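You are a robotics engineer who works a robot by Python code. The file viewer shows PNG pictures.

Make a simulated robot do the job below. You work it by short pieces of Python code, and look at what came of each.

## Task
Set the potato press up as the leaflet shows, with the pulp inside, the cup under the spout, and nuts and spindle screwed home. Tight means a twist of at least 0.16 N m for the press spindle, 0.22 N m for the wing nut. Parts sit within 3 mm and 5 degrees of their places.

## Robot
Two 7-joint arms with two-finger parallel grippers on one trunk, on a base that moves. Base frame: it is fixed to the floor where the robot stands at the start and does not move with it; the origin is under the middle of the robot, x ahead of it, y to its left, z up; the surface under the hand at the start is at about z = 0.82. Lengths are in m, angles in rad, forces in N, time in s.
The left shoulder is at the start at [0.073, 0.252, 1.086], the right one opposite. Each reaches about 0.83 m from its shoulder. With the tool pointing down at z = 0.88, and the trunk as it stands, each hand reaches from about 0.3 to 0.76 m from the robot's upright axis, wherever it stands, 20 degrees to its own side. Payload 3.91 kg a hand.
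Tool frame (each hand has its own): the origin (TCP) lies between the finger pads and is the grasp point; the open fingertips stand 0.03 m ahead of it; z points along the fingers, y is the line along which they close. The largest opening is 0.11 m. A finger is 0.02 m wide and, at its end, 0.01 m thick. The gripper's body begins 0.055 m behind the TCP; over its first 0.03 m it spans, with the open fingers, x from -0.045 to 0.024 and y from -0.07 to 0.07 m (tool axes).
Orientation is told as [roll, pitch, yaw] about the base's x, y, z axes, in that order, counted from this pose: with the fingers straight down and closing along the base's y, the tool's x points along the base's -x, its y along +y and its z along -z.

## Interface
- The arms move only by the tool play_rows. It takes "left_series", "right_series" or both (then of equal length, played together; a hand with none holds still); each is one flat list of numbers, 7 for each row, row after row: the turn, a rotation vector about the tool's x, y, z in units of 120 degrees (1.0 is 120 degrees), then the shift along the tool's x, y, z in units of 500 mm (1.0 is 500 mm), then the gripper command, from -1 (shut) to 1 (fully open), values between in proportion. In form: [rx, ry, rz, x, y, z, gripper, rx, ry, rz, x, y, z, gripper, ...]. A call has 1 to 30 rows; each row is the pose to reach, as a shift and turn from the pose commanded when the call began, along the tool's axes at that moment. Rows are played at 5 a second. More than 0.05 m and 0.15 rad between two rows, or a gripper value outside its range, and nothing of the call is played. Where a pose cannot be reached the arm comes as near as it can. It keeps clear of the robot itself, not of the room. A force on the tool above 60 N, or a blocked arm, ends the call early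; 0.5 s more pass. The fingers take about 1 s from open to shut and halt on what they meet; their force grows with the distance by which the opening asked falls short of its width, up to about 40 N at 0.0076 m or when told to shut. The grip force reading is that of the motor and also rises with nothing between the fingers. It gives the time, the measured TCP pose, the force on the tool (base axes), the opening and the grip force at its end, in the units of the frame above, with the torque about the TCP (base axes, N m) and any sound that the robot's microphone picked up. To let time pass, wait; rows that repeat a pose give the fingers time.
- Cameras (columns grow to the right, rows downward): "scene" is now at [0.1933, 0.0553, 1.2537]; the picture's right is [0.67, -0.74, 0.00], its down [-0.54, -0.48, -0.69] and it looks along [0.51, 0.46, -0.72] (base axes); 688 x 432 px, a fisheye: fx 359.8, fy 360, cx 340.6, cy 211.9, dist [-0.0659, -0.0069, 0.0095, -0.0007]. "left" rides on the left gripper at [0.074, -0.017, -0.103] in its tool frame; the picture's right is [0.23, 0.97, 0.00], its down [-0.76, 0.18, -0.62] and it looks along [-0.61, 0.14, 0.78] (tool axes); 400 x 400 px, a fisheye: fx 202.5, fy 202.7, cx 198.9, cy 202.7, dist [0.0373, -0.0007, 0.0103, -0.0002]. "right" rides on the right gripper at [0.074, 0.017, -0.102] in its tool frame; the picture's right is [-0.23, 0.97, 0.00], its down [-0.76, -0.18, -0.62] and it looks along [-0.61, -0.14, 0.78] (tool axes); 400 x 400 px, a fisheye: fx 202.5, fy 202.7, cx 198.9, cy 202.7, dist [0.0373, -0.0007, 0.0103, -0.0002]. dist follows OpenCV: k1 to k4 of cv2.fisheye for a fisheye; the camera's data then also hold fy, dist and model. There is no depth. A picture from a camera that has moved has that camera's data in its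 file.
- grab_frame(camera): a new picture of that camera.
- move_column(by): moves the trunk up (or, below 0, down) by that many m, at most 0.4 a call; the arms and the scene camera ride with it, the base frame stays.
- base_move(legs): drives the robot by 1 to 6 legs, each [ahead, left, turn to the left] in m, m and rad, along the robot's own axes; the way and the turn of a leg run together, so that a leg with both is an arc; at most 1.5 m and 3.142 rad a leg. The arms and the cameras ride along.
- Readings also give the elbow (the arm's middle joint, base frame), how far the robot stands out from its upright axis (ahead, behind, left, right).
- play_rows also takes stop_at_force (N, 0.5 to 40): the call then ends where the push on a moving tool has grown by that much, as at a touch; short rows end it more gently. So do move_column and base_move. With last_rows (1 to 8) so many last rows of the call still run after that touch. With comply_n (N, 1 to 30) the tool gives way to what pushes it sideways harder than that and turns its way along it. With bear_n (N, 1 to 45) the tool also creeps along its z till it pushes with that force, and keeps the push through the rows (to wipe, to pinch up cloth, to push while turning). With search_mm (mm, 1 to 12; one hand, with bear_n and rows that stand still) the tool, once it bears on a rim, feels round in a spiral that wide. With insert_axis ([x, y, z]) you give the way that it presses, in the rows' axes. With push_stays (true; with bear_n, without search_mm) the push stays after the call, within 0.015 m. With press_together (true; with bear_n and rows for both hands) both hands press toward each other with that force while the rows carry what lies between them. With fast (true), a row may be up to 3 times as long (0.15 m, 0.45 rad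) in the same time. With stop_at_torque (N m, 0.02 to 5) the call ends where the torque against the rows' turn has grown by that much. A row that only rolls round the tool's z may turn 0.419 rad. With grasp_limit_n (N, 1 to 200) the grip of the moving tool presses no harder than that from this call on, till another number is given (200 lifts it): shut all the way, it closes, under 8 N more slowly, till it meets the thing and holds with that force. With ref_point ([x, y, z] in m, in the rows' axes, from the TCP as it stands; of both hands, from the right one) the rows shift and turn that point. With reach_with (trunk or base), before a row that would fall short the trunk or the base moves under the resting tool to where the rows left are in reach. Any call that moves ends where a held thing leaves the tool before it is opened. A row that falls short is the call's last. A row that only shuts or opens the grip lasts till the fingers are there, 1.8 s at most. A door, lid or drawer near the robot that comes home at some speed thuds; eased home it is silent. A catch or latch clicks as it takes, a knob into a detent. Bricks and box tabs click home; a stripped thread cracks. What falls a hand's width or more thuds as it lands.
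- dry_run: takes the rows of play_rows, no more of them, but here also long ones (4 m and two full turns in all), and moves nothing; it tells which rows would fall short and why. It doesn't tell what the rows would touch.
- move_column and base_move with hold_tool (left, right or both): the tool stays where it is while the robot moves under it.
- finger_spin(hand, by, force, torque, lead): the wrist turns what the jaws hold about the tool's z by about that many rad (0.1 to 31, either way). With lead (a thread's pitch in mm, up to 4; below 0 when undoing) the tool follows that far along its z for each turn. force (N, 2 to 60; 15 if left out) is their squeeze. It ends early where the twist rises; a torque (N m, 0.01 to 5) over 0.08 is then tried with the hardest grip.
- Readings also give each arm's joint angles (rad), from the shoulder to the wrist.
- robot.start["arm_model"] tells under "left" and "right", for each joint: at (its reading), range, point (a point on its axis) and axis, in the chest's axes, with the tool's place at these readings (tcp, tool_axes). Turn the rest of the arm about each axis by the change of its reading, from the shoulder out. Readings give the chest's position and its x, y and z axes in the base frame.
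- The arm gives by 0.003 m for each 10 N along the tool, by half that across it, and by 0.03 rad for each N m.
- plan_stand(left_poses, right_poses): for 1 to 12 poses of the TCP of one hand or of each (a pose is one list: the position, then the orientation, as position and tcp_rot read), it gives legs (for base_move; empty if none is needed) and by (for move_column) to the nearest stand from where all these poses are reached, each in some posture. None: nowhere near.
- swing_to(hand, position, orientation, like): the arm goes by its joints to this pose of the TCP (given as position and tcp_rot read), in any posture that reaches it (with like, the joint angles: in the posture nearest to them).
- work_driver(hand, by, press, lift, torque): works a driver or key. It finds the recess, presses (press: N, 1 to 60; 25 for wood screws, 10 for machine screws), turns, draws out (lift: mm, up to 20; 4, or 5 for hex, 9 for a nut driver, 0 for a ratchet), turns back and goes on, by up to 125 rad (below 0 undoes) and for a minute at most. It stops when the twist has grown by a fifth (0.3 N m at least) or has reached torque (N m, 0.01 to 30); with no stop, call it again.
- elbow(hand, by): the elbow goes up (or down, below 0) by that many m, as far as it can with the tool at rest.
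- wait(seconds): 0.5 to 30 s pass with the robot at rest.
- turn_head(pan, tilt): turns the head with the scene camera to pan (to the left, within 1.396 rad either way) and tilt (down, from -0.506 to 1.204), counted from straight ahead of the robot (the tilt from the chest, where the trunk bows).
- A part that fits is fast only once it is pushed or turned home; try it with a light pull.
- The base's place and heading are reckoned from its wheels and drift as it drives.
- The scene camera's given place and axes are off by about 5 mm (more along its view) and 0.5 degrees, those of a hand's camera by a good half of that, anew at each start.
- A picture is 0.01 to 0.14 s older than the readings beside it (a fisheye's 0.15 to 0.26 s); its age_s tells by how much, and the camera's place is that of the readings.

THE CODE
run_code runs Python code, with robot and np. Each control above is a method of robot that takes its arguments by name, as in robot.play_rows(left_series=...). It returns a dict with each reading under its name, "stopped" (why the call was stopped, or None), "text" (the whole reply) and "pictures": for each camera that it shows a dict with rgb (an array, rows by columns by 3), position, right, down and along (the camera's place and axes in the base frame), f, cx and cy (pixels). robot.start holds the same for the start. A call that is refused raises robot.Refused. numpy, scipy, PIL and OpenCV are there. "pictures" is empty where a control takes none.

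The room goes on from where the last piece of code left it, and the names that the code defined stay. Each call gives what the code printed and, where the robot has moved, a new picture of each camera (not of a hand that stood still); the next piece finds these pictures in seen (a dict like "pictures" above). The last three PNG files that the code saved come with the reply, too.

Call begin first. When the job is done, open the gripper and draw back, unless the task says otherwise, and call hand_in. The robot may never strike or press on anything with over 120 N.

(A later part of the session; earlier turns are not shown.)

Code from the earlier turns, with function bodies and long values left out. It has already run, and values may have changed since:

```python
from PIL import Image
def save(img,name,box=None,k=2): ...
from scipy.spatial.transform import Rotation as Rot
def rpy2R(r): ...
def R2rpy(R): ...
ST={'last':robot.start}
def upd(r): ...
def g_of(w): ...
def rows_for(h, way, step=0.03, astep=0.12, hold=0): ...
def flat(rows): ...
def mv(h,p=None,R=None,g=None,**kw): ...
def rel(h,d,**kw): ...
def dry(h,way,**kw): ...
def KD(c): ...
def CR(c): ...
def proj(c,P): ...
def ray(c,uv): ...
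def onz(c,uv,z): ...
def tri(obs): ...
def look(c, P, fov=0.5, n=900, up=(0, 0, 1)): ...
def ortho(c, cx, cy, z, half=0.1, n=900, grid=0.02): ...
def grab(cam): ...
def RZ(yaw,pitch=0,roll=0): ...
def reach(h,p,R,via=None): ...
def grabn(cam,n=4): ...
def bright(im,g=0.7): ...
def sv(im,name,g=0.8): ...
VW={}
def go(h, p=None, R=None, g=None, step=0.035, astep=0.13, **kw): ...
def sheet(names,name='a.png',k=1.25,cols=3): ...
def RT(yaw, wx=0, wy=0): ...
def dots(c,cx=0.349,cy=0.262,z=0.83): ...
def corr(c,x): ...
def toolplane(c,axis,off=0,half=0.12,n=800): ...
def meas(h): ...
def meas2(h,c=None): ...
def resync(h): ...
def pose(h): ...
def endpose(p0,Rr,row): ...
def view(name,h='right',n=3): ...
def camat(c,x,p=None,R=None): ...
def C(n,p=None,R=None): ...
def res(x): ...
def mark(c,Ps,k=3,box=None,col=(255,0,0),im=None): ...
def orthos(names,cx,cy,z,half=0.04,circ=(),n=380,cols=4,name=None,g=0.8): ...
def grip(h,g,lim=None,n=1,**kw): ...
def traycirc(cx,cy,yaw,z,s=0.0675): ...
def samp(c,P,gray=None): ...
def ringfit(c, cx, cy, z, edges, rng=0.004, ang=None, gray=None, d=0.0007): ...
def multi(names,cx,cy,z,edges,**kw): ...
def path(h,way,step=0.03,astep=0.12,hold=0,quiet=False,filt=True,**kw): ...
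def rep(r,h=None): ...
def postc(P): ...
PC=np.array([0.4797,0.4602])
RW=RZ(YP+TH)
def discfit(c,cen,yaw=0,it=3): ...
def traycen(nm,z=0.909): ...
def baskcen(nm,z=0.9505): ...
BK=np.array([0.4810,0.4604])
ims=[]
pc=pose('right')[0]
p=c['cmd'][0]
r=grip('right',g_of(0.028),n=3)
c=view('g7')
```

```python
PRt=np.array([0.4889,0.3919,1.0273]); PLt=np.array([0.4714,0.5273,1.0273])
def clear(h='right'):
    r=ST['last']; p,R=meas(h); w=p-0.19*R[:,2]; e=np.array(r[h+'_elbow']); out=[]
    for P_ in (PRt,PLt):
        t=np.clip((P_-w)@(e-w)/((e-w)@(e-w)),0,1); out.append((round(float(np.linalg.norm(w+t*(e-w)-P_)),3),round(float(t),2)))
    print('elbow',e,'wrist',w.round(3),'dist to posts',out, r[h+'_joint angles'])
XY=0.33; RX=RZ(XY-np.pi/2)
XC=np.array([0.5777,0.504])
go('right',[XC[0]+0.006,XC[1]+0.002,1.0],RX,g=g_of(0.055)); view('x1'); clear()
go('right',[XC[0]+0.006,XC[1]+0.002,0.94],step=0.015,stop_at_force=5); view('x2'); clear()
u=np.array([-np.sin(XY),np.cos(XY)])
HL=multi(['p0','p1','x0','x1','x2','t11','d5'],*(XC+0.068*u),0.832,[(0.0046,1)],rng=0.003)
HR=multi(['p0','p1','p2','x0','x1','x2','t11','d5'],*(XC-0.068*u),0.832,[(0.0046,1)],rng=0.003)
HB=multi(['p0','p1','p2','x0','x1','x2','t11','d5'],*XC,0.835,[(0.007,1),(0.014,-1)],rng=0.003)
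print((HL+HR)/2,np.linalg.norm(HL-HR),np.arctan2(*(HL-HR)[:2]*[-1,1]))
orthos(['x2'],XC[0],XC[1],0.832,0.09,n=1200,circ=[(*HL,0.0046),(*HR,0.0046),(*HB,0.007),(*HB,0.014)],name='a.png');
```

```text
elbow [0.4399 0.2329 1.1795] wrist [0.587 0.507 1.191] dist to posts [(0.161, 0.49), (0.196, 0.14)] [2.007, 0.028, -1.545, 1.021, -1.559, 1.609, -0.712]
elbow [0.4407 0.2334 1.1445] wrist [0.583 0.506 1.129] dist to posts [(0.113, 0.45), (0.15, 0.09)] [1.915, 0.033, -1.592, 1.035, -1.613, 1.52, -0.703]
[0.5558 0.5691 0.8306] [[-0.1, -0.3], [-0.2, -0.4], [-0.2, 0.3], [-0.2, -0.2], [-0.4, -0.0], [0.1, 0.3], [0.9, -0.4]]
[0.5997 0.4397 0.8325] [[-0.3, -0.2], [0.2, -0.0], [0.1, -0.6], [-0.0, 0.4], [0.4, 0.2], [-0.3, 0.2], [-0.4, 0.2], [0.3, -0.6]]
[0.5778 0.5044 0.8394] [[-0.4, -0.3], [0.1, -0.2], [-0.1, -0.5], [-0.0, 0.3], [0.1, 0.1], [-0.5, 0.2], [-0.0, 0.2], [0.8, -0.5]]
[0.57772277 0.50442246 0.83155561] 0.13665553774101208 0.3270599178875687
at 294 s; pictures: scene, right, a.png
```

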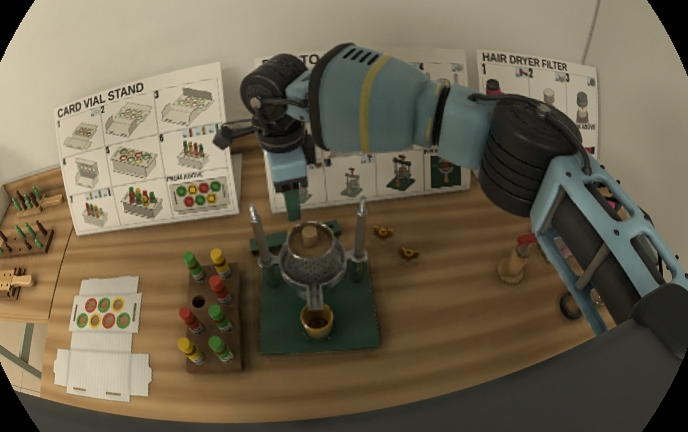

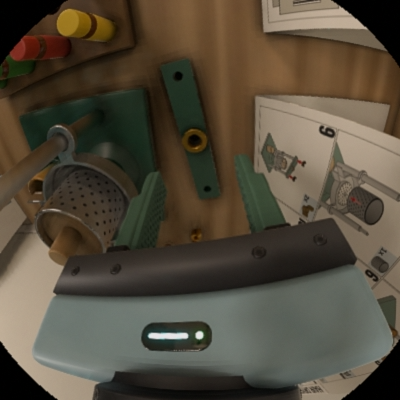

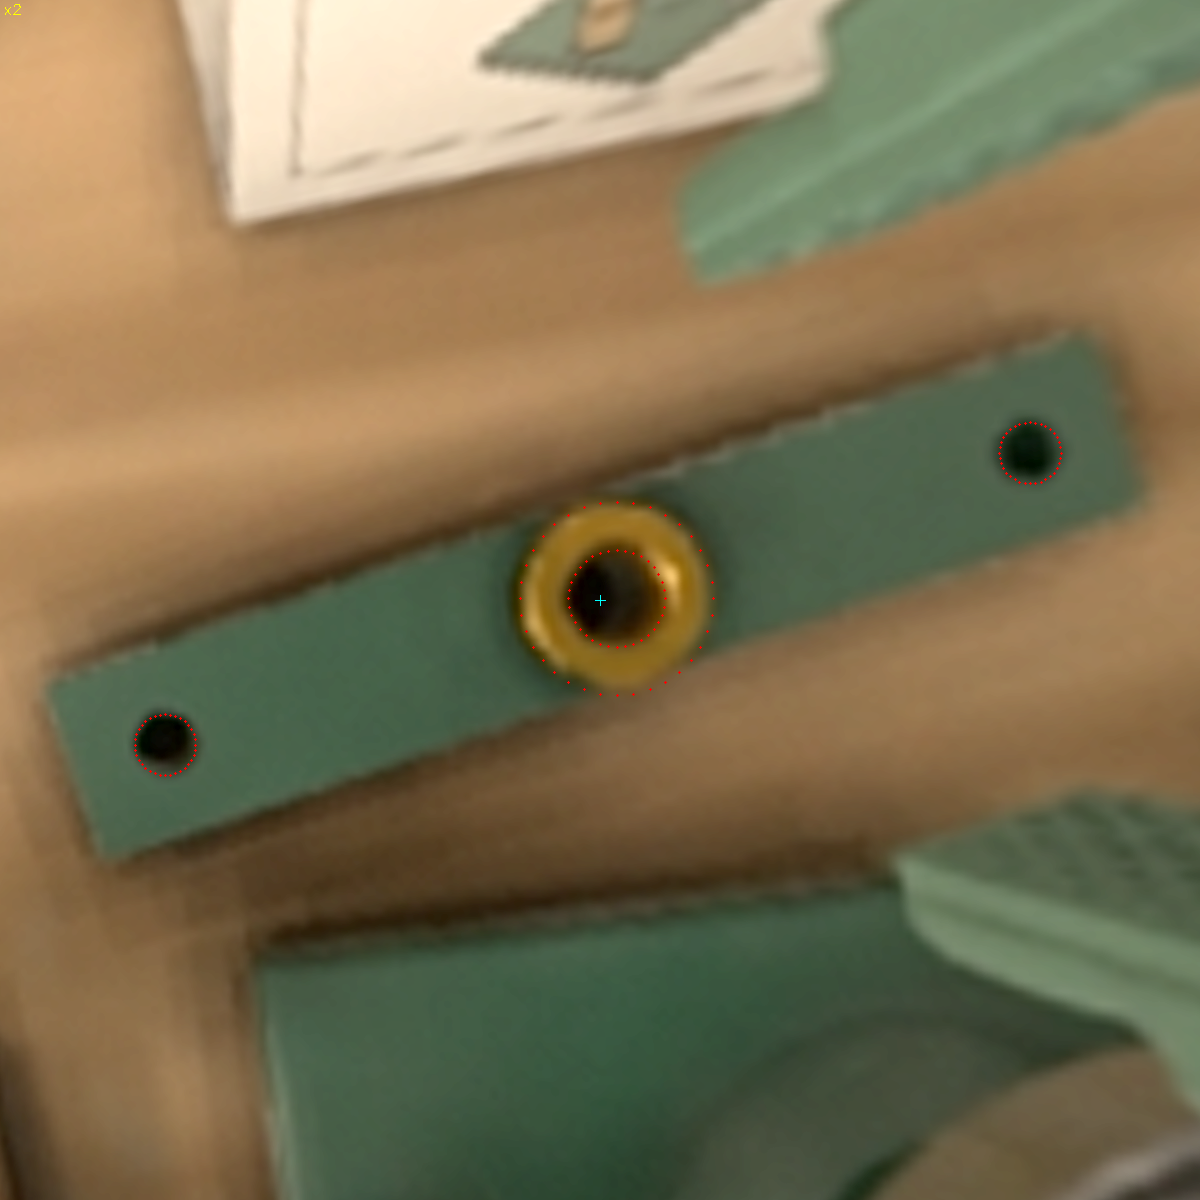

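```python
r=upd(robot.elbow(hand='right',by=0.12)); rep(r,'right'); clear(); print(pose('right')[0],meas2('right')[0], r['chest position'])
```

```text
right p [0.5832, 0.5072, 0.9406] rot [-0.002, 0.002, -1.246] F [-0.4, 0.0, -0.1] T [-0.01, 0.0, -0.04] open 0.0546 gf 0.0
elbow [0.405  0.2936 1.263 ] wrist [0.584 0.507 1.131] dist to posts [(0.157, 0.29), (0.154, 0.02)] [2.356, -0.213, -2.548, 1.033, -0.557, 1.031, -0.969]
[0.58355583 0.50593812 0.93982586] [0.58371795 0.50601067 0.94073035] [0.0534, 0.3944, 1.1789]
at 296 s; pictures: scene
```

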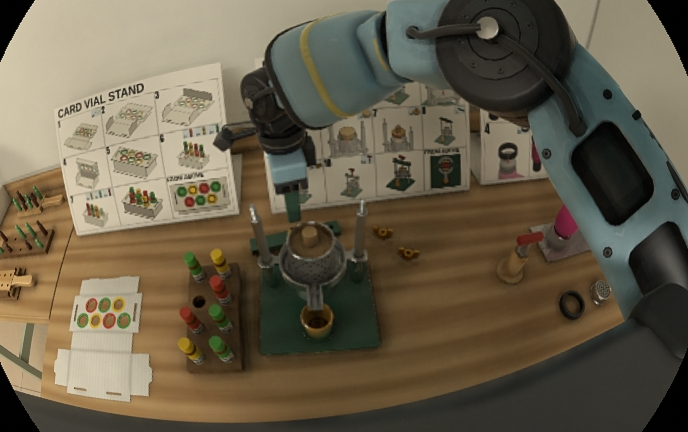

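```python
XC=np.array([0.5777,0.5044]); XY=0.327; RX=RZ(XY-np.pi/2)
T=XC+0.005*RX[:2,1]
for z in (0.905,0.88,0.865):
    r=mv('right',[T[0],T[1],z],RX,step=0.006,stop_at_force=4); clear()
    if r['stopped']: break
c=view('x3'); save(bright(c['rgb']),'a.png',k=2.5)
```

```text
right p [0.5821, 0.5074, 0.9043] rot [-0.003, 0.0, -1.246] F [-0.3, 0.4, -1.0] T [0.01, -0.01, -0.03] open 0.0546 gf 0.0
  cmd [0.5823 0.5061 0.9048] [-0.    -0.    -1.244]
elbow [0.4168 0.2813 1.2308] wrist [0.583 0.508 1.094] dist to posts [(0.126, 0.33), (0.13, 0.05)] [2.227, -0.162, -2.421, 1.002, -0.78, 1.045, -0.88]
right p [0.5819, 0.5068, 0.8799] rot [-0.003, 0.0, -1.246] F [-0.4, 0.6, 0.2] T [0.01, -0.02, 0.0] open 0.0546 gf 0.1
  cmd [0.5823 0.5061 0.8801] [-1.000e-03  0.000e+00 -1.244e+00]
elbow [0.4285 0.2768 1.2051] wrist [0.582 0.507 1.07 ] dist to posts [(0.104, 0.37), (0.119, 0.07)] [2.147, -0.129, -2.327, 0.983, -0.932, 1.066, -0.833]
right p [0.5819, 0.5057, 0.8656] rot [-0.002, 0.0, -1.246] F [0.3, 1.0, 0.5] T [-0.03, -0.05, 0.0] open 0.0546 gf 0.1
  cmd [0.5824 0.506  0.8651] [-0.     0.    -1.244]
elbow [0.4301 0.2683 1.1803] wrist [0.582 0.506 1.056] dist to posts [(0.087, 0.4), (0.113, 0.09)] [2.073, -0.105, -2.231, 0.956, -1.065, 1.105, -0.803]
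at 301 s; pictures: scene, right, a.png
```

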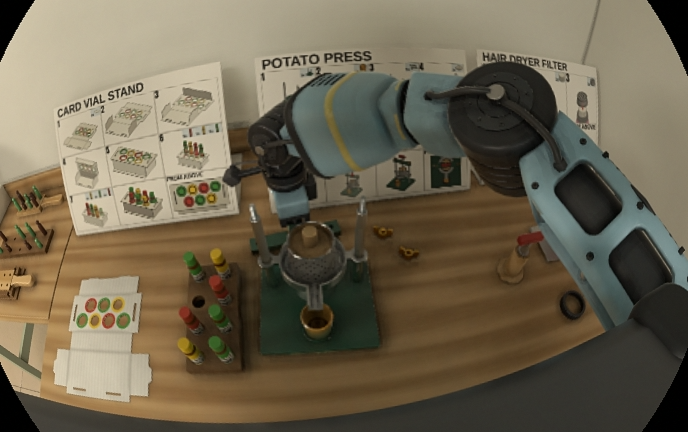

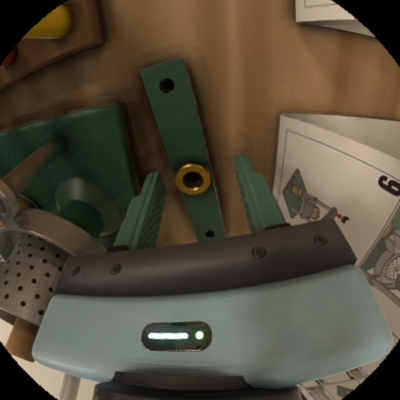

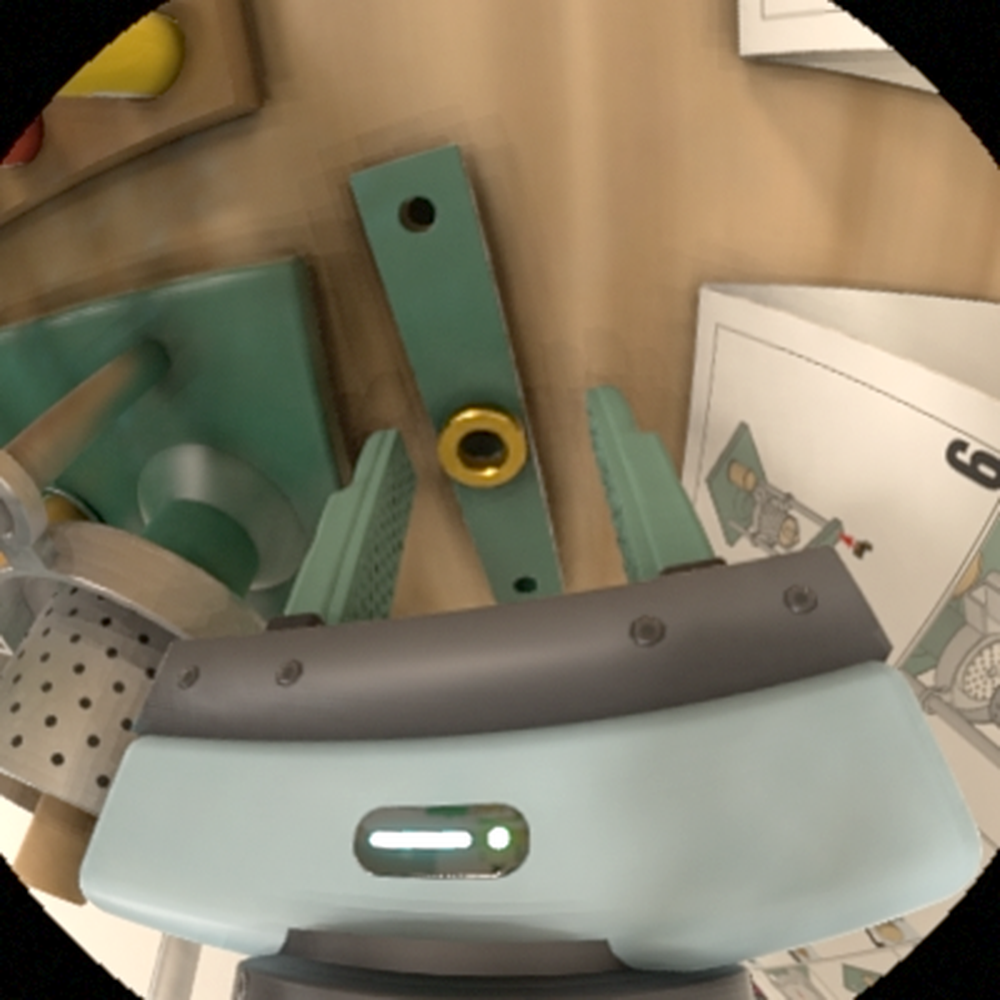

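```python
r=upd(robot.elbow(hand='right',by=0.04)); clear()
pc=pose('right')[0]
r=mv('right',[pc[0],pc[1],0.8535],step=0.004,stop_at_force=4); clear()
if not r['stopped']:
    r=grip('right',-1,200,n=2); clear()
    r=rel('right',[0,0,0.012],step=0.004); clear()
    r=rel('right',[0.004,0.001,0.07],step=0.015); clear()
    c=view('x4'); p=c['tcp']; u=np.array([-np.sin(XY),np.cos(XY)]); zz=p[2]-0.0215
    hl=ringfit(C('x4'),*(p[:2]+0.068*u),zz,[(0.0046,0)]); hr=ringfit(C('x4'),*(p[:2]-0.068*u),zz,[(0.0046,0)]); hb=ringfit(C('x4'),*p[:2],zz+0.0077,[(0.007,1),(0.014,-1)])
    for q in (hl,hb,hr): print((c['R'].T@(q-p)).round(4))
    orthos(['x4'],p[0],p[1],zz,0.09,n=1200,circ=[(*hl,0.0046),(*hr,0.0046),(*hb,0.007),(*hb,0.014)],name='a.png');
```

```text
elbow [0.4177 0.297  1.2116] wrist [0.583 0.507 1.055] dist to posts [(0.099, 0.37), (0.112, 0.1)] [2.194, -0.213, -2.524, 0.969, -0.696, 0.974, -0.92]
right p [0.5835, 0.5062, 0.8529] rot [-0.003, 0.0, -1.246] F [-0.1, 0.7, -0.9] T [-0.01, 0.01, 0.0] open 0.0546 gf 0.1
  cmd [0.5826 0.5059 0.8535] [-1.000e-03  0.000e+00 -1.245e+00]
elbow [0.4207 0.291  1.1933] wrist [0.584 0.506 1.043] dist to posts [(0.086, 0.4), (0.109, 0.12)] [2.129, -0.188, -2.459, 0.941, -0.801, 0.993, -0.89]
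right p [0.5838, 0.5061, 0.8527] rot [-0.001, 0.001, -1.242] F [-0.6, -0.3, -0.5] T [0.21, 0.15, 0.05] open 0.028 gf 40.2
  cmd [0.5826 0.5059 0.8535] [-1.000e-03  0.000e+00 -1.245e+00]
elbow [0.4207 0.291  1.1933] wrist [0.584 0.506 1.043] dist to posts [(0.086, 0.39), (0.11, 0.12)] [2.129, -0.188, -2.459, 0.939, -0.801, 0.993, -0.892]
right p [0.5822, 0.5065, 0.864] rot [0.001, 0.001, -1.242] F [-1.0, -0.2, -4.6] T [-0.01, 0.02, 0.02] open 0.028 gf 39.4
  cmd [0.5826 0.5059 0.8655] [-1.000e-03  0.000e+00 -1.245e+00]
elbow [0.4242 0.2833 1.1971] wrist [0.582 0.506 1.054] dist to posts [(0.092, 0.38), (0.112, 0.09)] [2.135, -0.155, -2.389, 0.963, -0.876, 1.026, -0.857]
right p [0.5868, 0.507, 0.9353] rot [-0.001, 0.003, -1.246] F [0.3, 0.1, -3.6] T [0.0, 0.02, 0.02] open 0.028 gf 39.9
  cmd [0.5866 0.5069 0.9355] [-1.000e-03  0.000e+00 -1.245e+00]
elbow [0.4283 0.2629 1.2247] wrist [0.587 0.507 1.125] dist to posts [(0.143, 0.36), (0.153, 0.04)] [2.196, -0.075, -2.187, 1.005, -1.012, 1.19, -0.806]
[ 0.0682 -0.0009  0.0216]
[-0.001  -0.0008  0.0138]
[-0.0648  0.0051  0.0214]
at 308 s; pictures: scene, right, a.png
```

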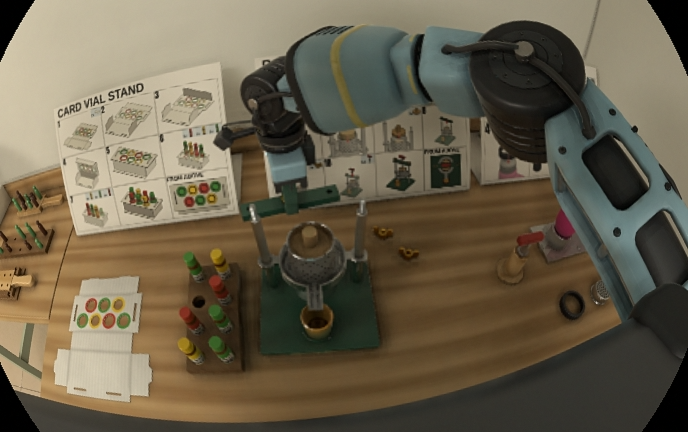

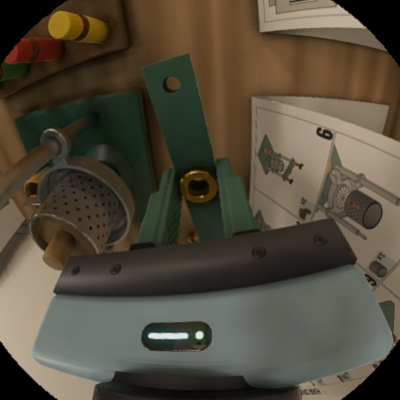

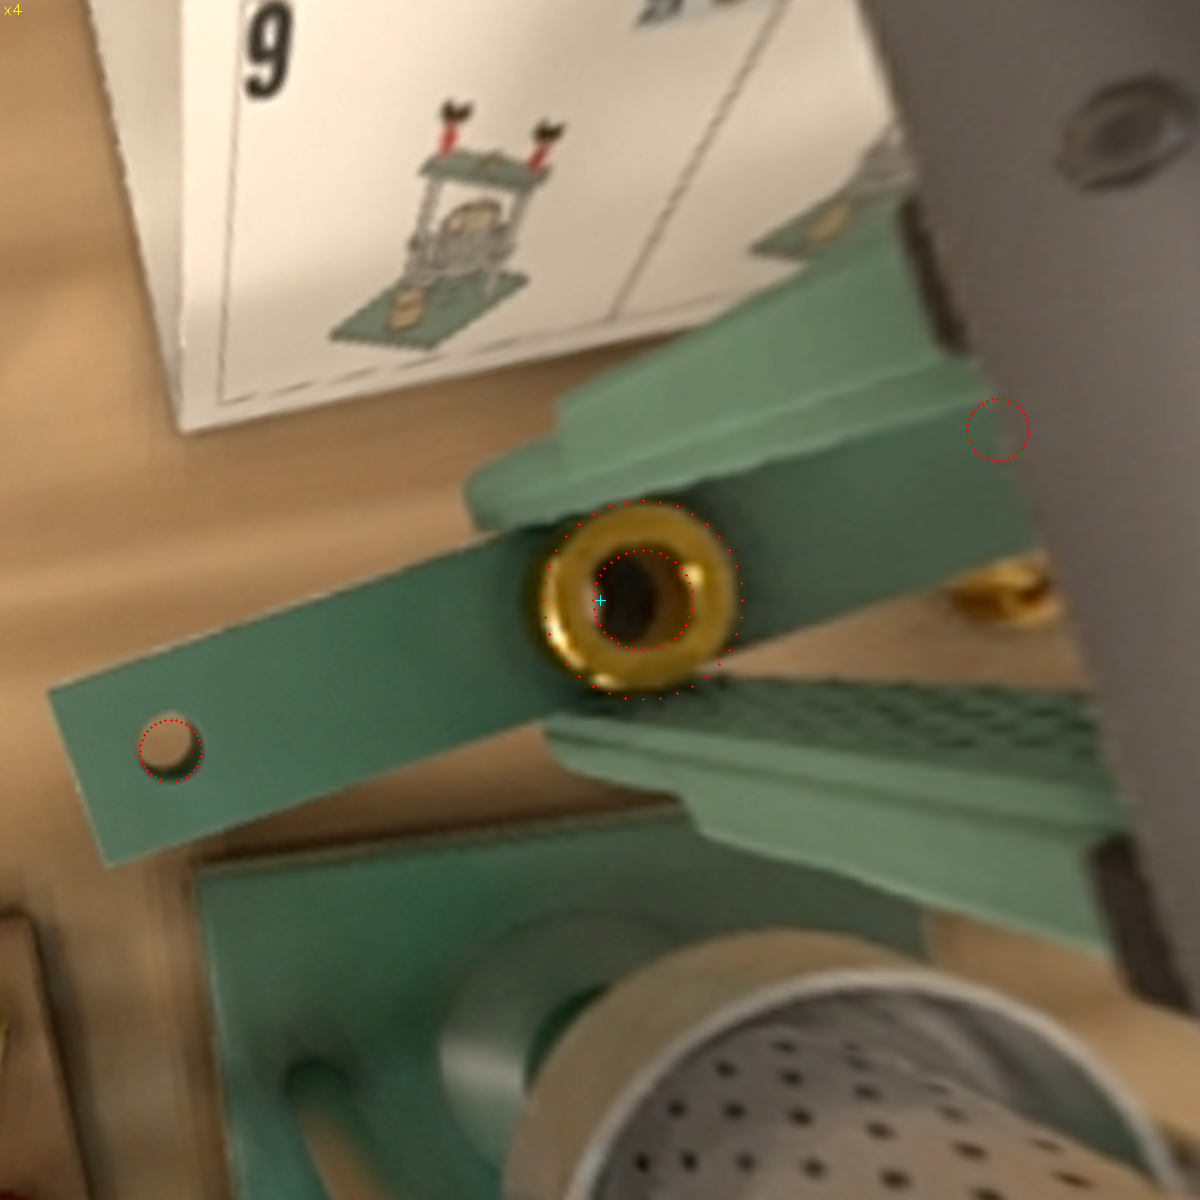

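```python
nmsL=['p0','p1','p2','t15','b7','b8','u6','g7','x0','t14','d2','g6']
nmsR=['p0','p1','p2','t15','b7','b8','u6','g7','x0','b0','t7','x1']
def pc_(P): return [(P[0],P[1],1.0273,0.003),(P[0],P[1],1.005,0.007)]
orthos(nmsL,PLt[0],PLt[1],1.0273,0.016,n=320,circ=pc_(PLt),name='a.png')
orthos(nmsR,PRt[0],PRt[1],1.0273,0.016,n=320,circ=pc_(PRt),name='b.png');
```

```text
code12:6: RuntimeWarning: invalid value encountered in divide
  im=np.asarray(im).astype(float); m=np.percentile(im,99.5); return (255*np.clip(im/m,0,1)**g).astype(np.uint8)
code12:6: RuntimeWarning: invalid value encountered in cast
  im=np.asarray(im).astype(float); m=np.percentile(im,99.5); return (255*np.clip(im/m,0,1)**g).astype(np.uint8)
at 308 s; pictures: a.png, b.png
```

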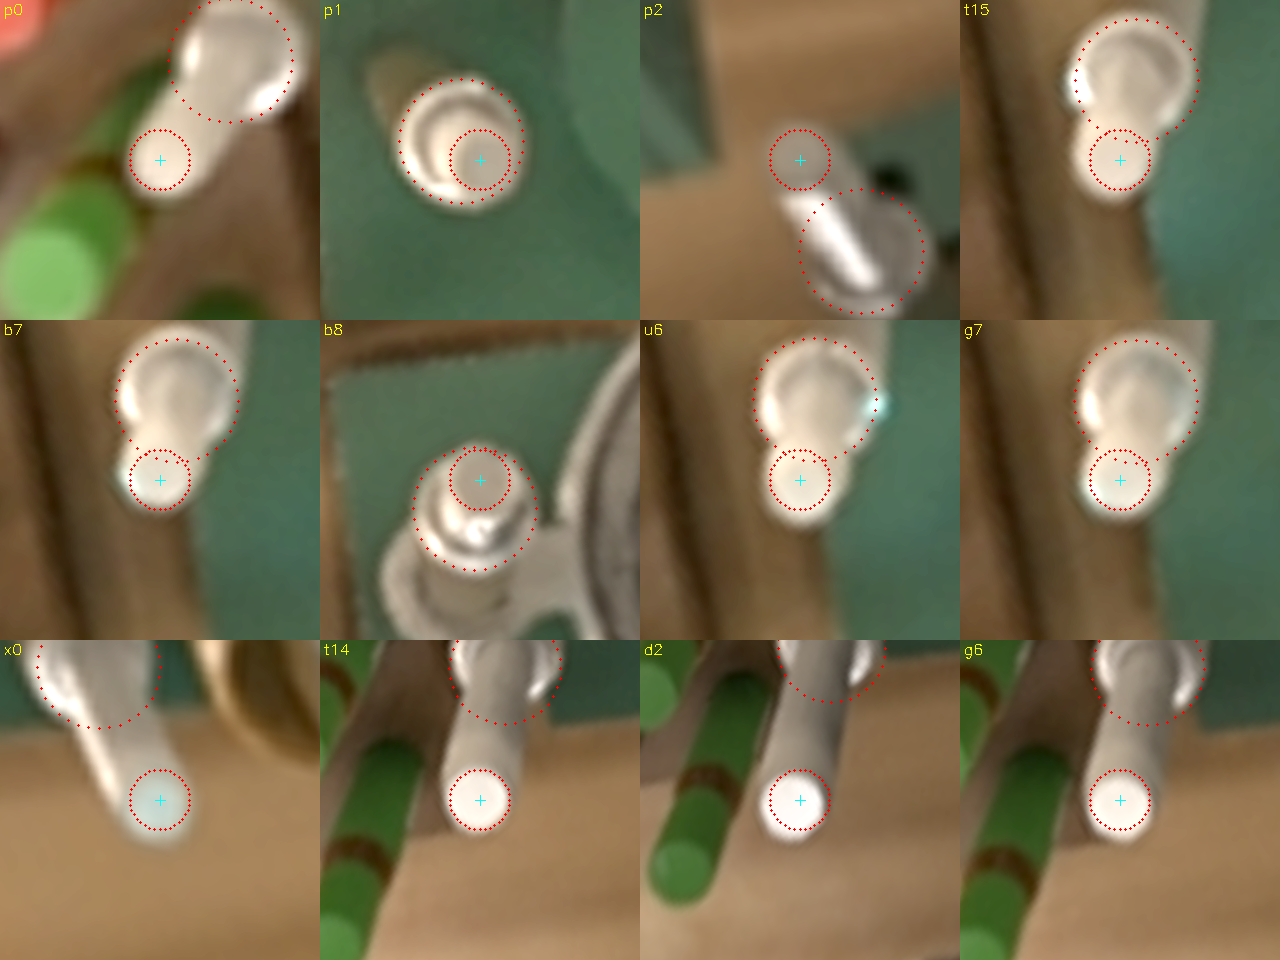

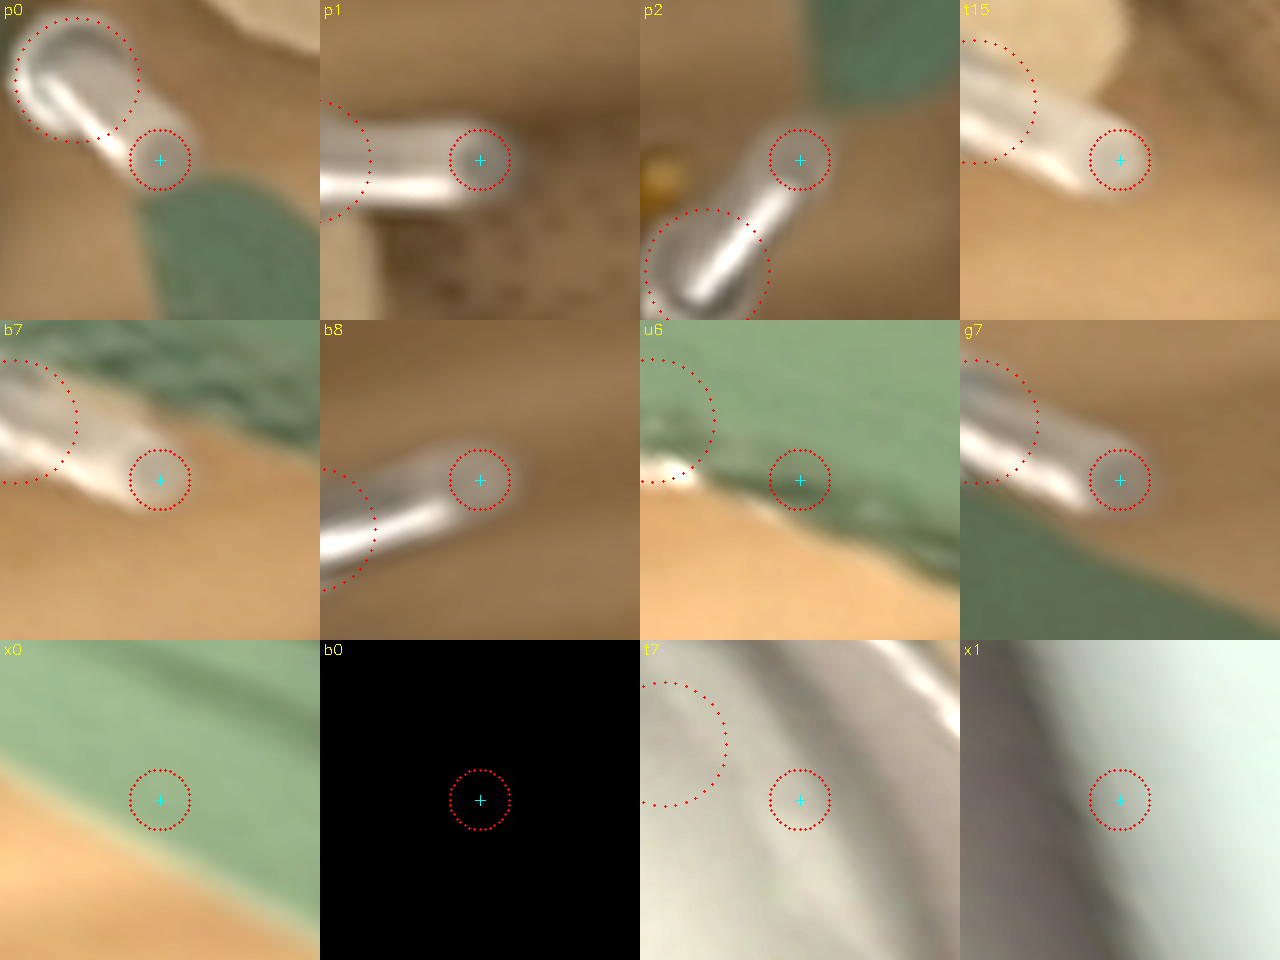

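```python
PLt=np.array([0.4712,0.5273,1.0273]); PRt=np.array([0.4890,0.3919,1.0273]); PM=(PLt+PRt)/2; YP=0.1307
RB=RZ(YP-np.pi/2); XO=np.array([0.0,-0.0004,0.0215])
go('right',[0.587,0.507,1.10],step=0.02); T=PM-RB@XO
go('right',[T[0],T[1],1.10],RB,step=0.02); clear()
go('right',[T[0],T[1],1.08],RB,step=0.01); view('x5')
r=go('right',[T[0],T[1],1.066],RB,step=0.004,stop_at_force=3); c=view('x6'); rep(r,'right'); print(pose('right')[0],R2rpy(pose('right')[1]))
ims=[]
for nm in ('x5','x6'):
    c=VW[nm]; p,R=c['cmd']; h=p+R@np.array([0.0682,-0.0005,0.0335])
    ims.append(orthos([C(nm,p,R)],h[0],h[1],1.0273,0.016,n=640,circ=[(h[0],h[1],1.0273,0.003),(h[0],h[1],h[2],0.0047),(h[0],h[1],h[2]+0.012,0.0047)]))
Image.fromarray(np.hstack(ims)).save('a.png')
sv(look(grabn('scene'),PM+[0,0,0.005],fov=0.45,n=1300),'b.png')
```

```text
elbow [0.3862 0.1772 1.3638] wrist [0.48  0.46  1.291] dist to posts [(0.273, 0.0), (0.273, 0.0)] [2.667, 0.157, -2.084, 1.593, -0.866, 1.257, -0.377]
right p [0.4807, 0.4595, 1.066] rot [0.001, 0.0, -1.435] F [0.1, 0.0, -3.8] T [-0.04, -0.02, 0.01] open 0.028 gf 40.1
[0.48049659 0.45965213 1.066     ] [ 0.          0.         -1.44009633]
at 314 s; pictures: scene, right, a.png, b.png
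```

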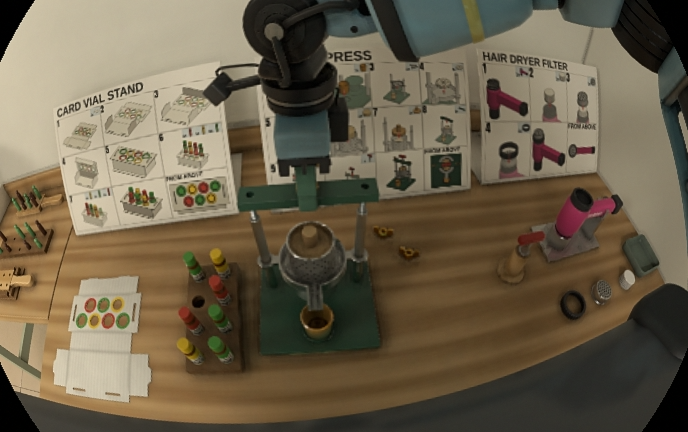

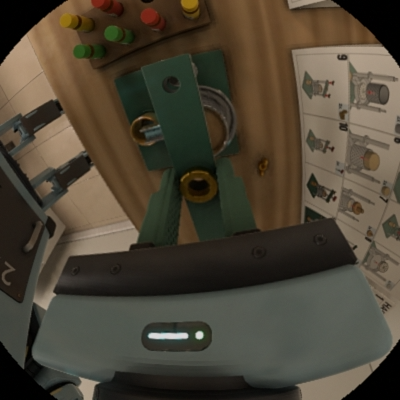

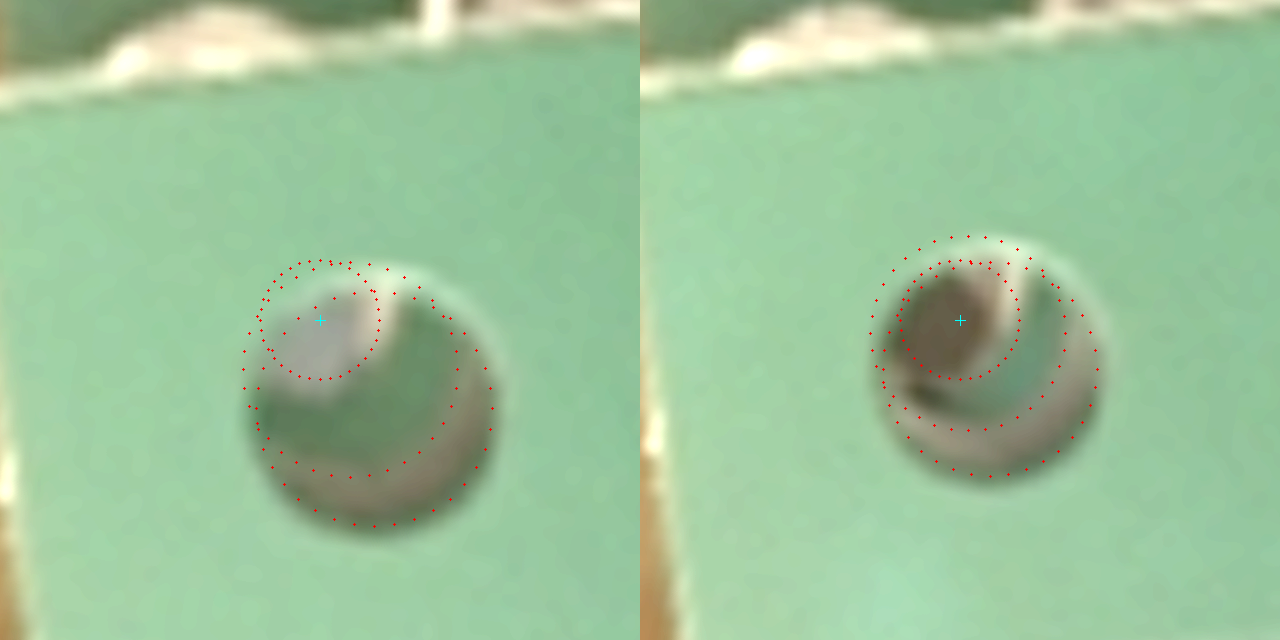

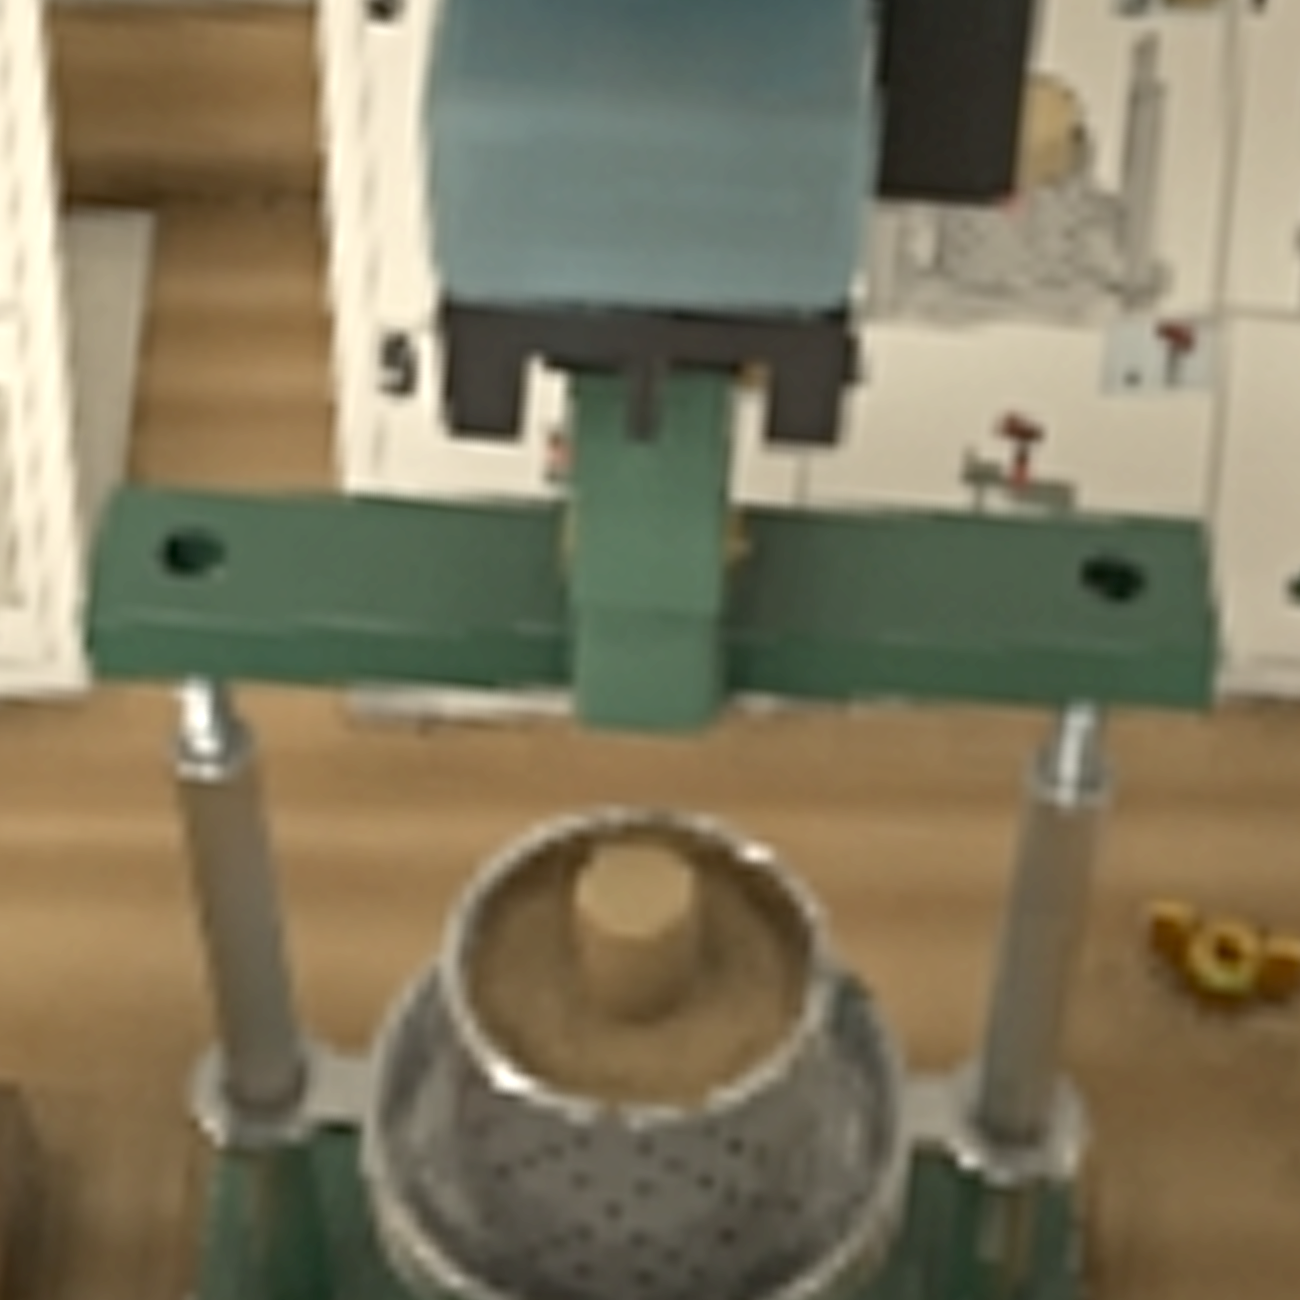

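```python
pc,Rc=pose('right')
r=mv('right',pc+[-0.0003,0.0012,-0.002],Rot.from_euler('z',-0.004).as_matrix()@Rc,hold=1)
def holeview(nm):
    c=view(nm); p,R=c['cmd']; h=p+R@np.array([0.0682,-0.0005,0.0335])
    return orthos([C(nm,p,R)],h[0],h[1],1.0273,0.016,n=640,circ=[(h[0],h[1],1.0273,0.003),(h[0],h[1],h[2],0.005),(h[0],h[1],h[2]+0.012,0.005)])
a=holeview('x7')
pc=pose('right')[0]
r=mv('right',[pc[0],pc[1],1.052],step=0.001,stop_at_force=4)
b=holeview('x8'); rep(ST['last'],'right')
Image.fromarray(np.hstack([a,b])).save('a.png')
sv(look(grabn('scene'),PM+[0,0,0.0],fov=0.45,n=1000),'b.png')
```

```text
right p [0.4806, 0.4611, 1.0641] rot [0.001, -0.001, -1.442] F [-0.2, -0.1, -4.0] T [0.01, 0.02, 0.05] open 0.028 gf 40.1
  cmd [0.4802 0.4609 1.064 ] [ 0.     0.    -1.444]
right p [0.481, 0.4616, 1.0518] rot [0.001, -0.001, -1.442] F [-0.3, 0.6, -4.0] T [0.01, 0.02, 0.08] open 0.028 gf 39.7
  cmd [0.4802 0.4609 1.052 ] [ 0.     0.    -1.444]
right p [0.481, 0.4616, 1.0517] rot [-0.001, -0.001, -1.442] F [0.5, -0.3, -3.2] T [-0.03, 0.01, 0.03] open 0.028 gf 39.7
at 319 s; pictures: scene, right, a.png, b.png
```

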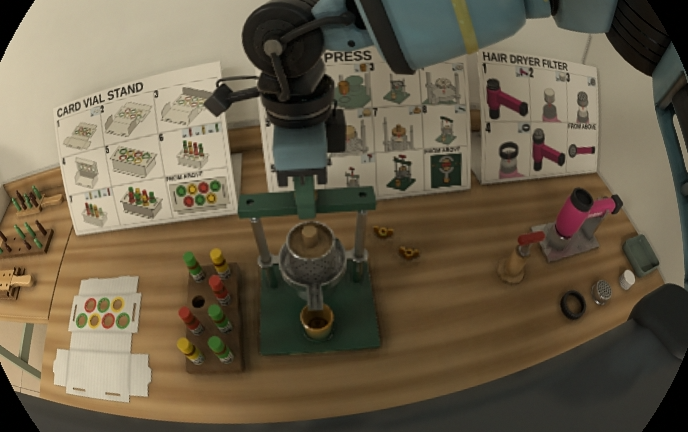

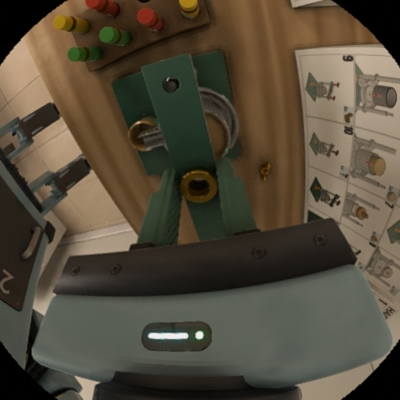

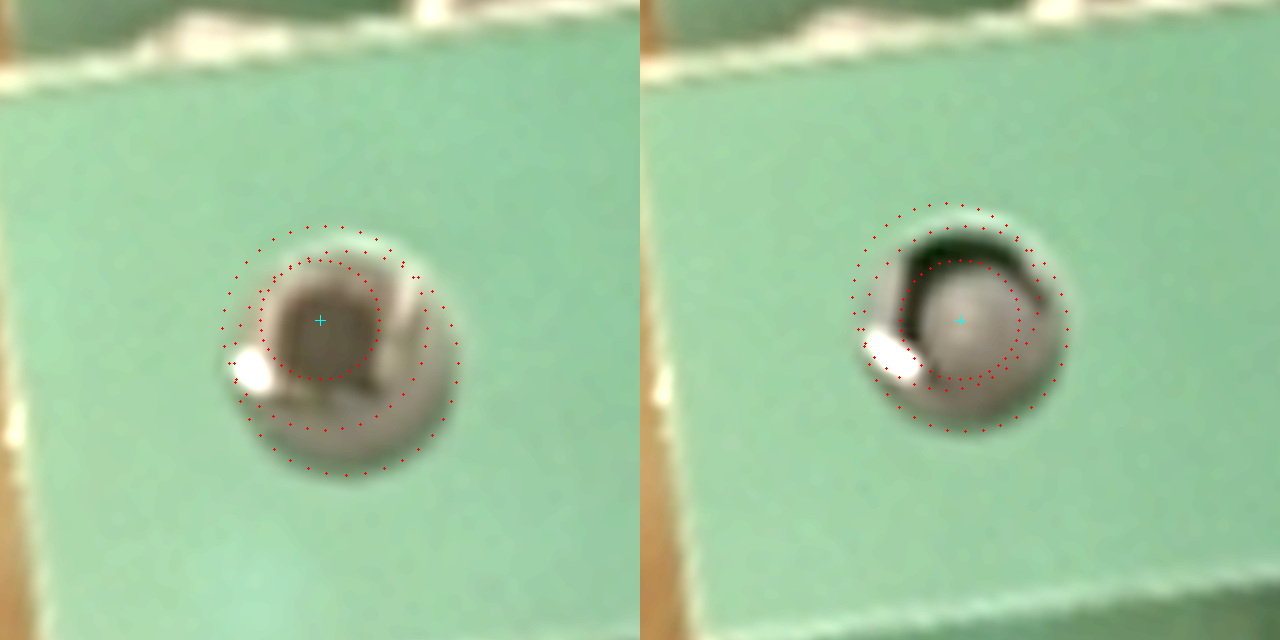

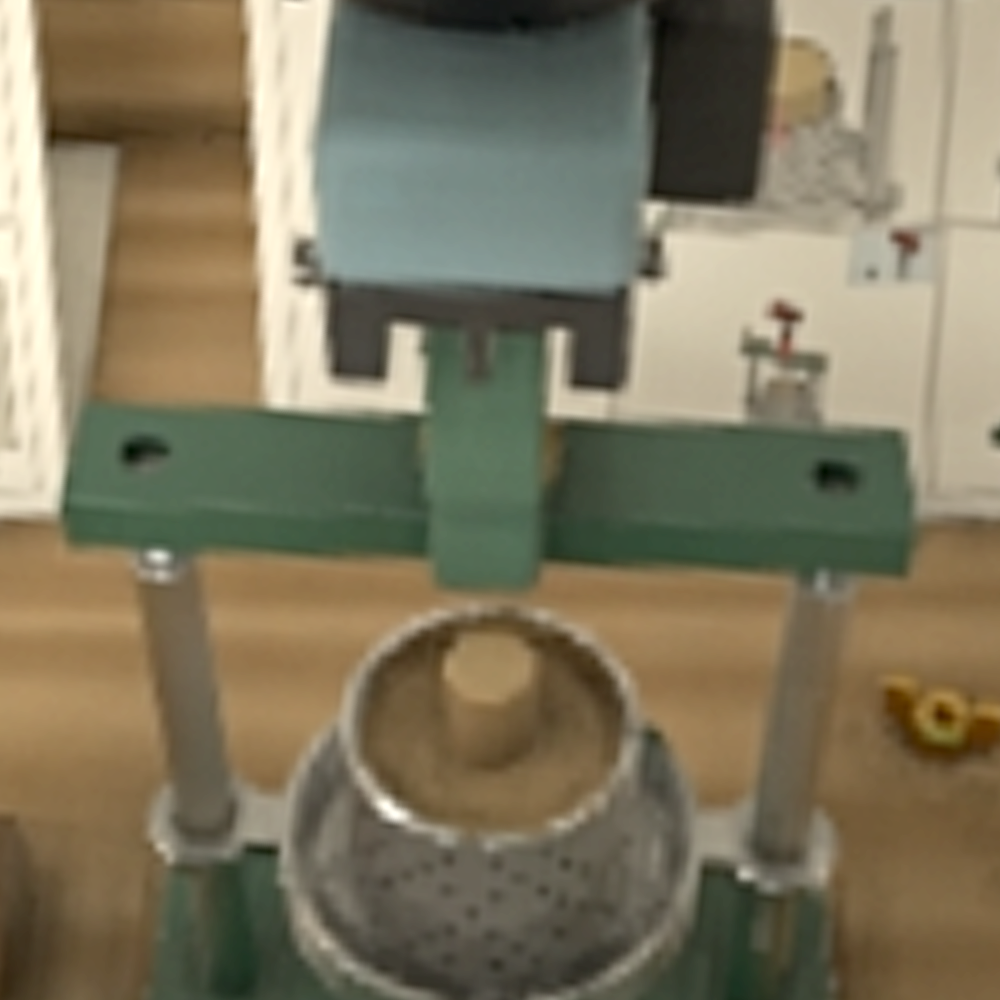

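```python
pc=pose('right')[0]
r=mv('right',[pc[0],pc[1]-0.0002,1.027],step=0.001,stop_at_force=7)
b=holeview('x9'); rep(ST['last'],'right')
Image.fromarray(b).save('a.png')
sv(look(grabn('scene'),PM+[0,0,-0.01],fov=0.45,n=1000),'b.png')
```

```text
right p [0.4802, 0.4597, 1.0386] rot [-0.001, -0.001, -1.442] F [0.3, 0.8, -2.7] T [0.01, 0.01, -0.02] open 0.028 gf 40.2
  t 322.9 {'stopped': "stopped in row 19 (right hand): the force on the tool changed by as much as was asked; the commanded pose now lies on the row's line, as far along as the tool got"}
  cmd [0.4802 0.4607 1.0383] [ 0.     0.    -1.444]
right p [0.4804, 0.4613, 1.0386] rot [-0.001, -0.001, -1.442] F [-0.2, -0.1, -2.8] T [0.05, 0.03, 0.02] open 0.028 gf 39.6
at 323 s; pictures: scene, right, a.png, b.png
```

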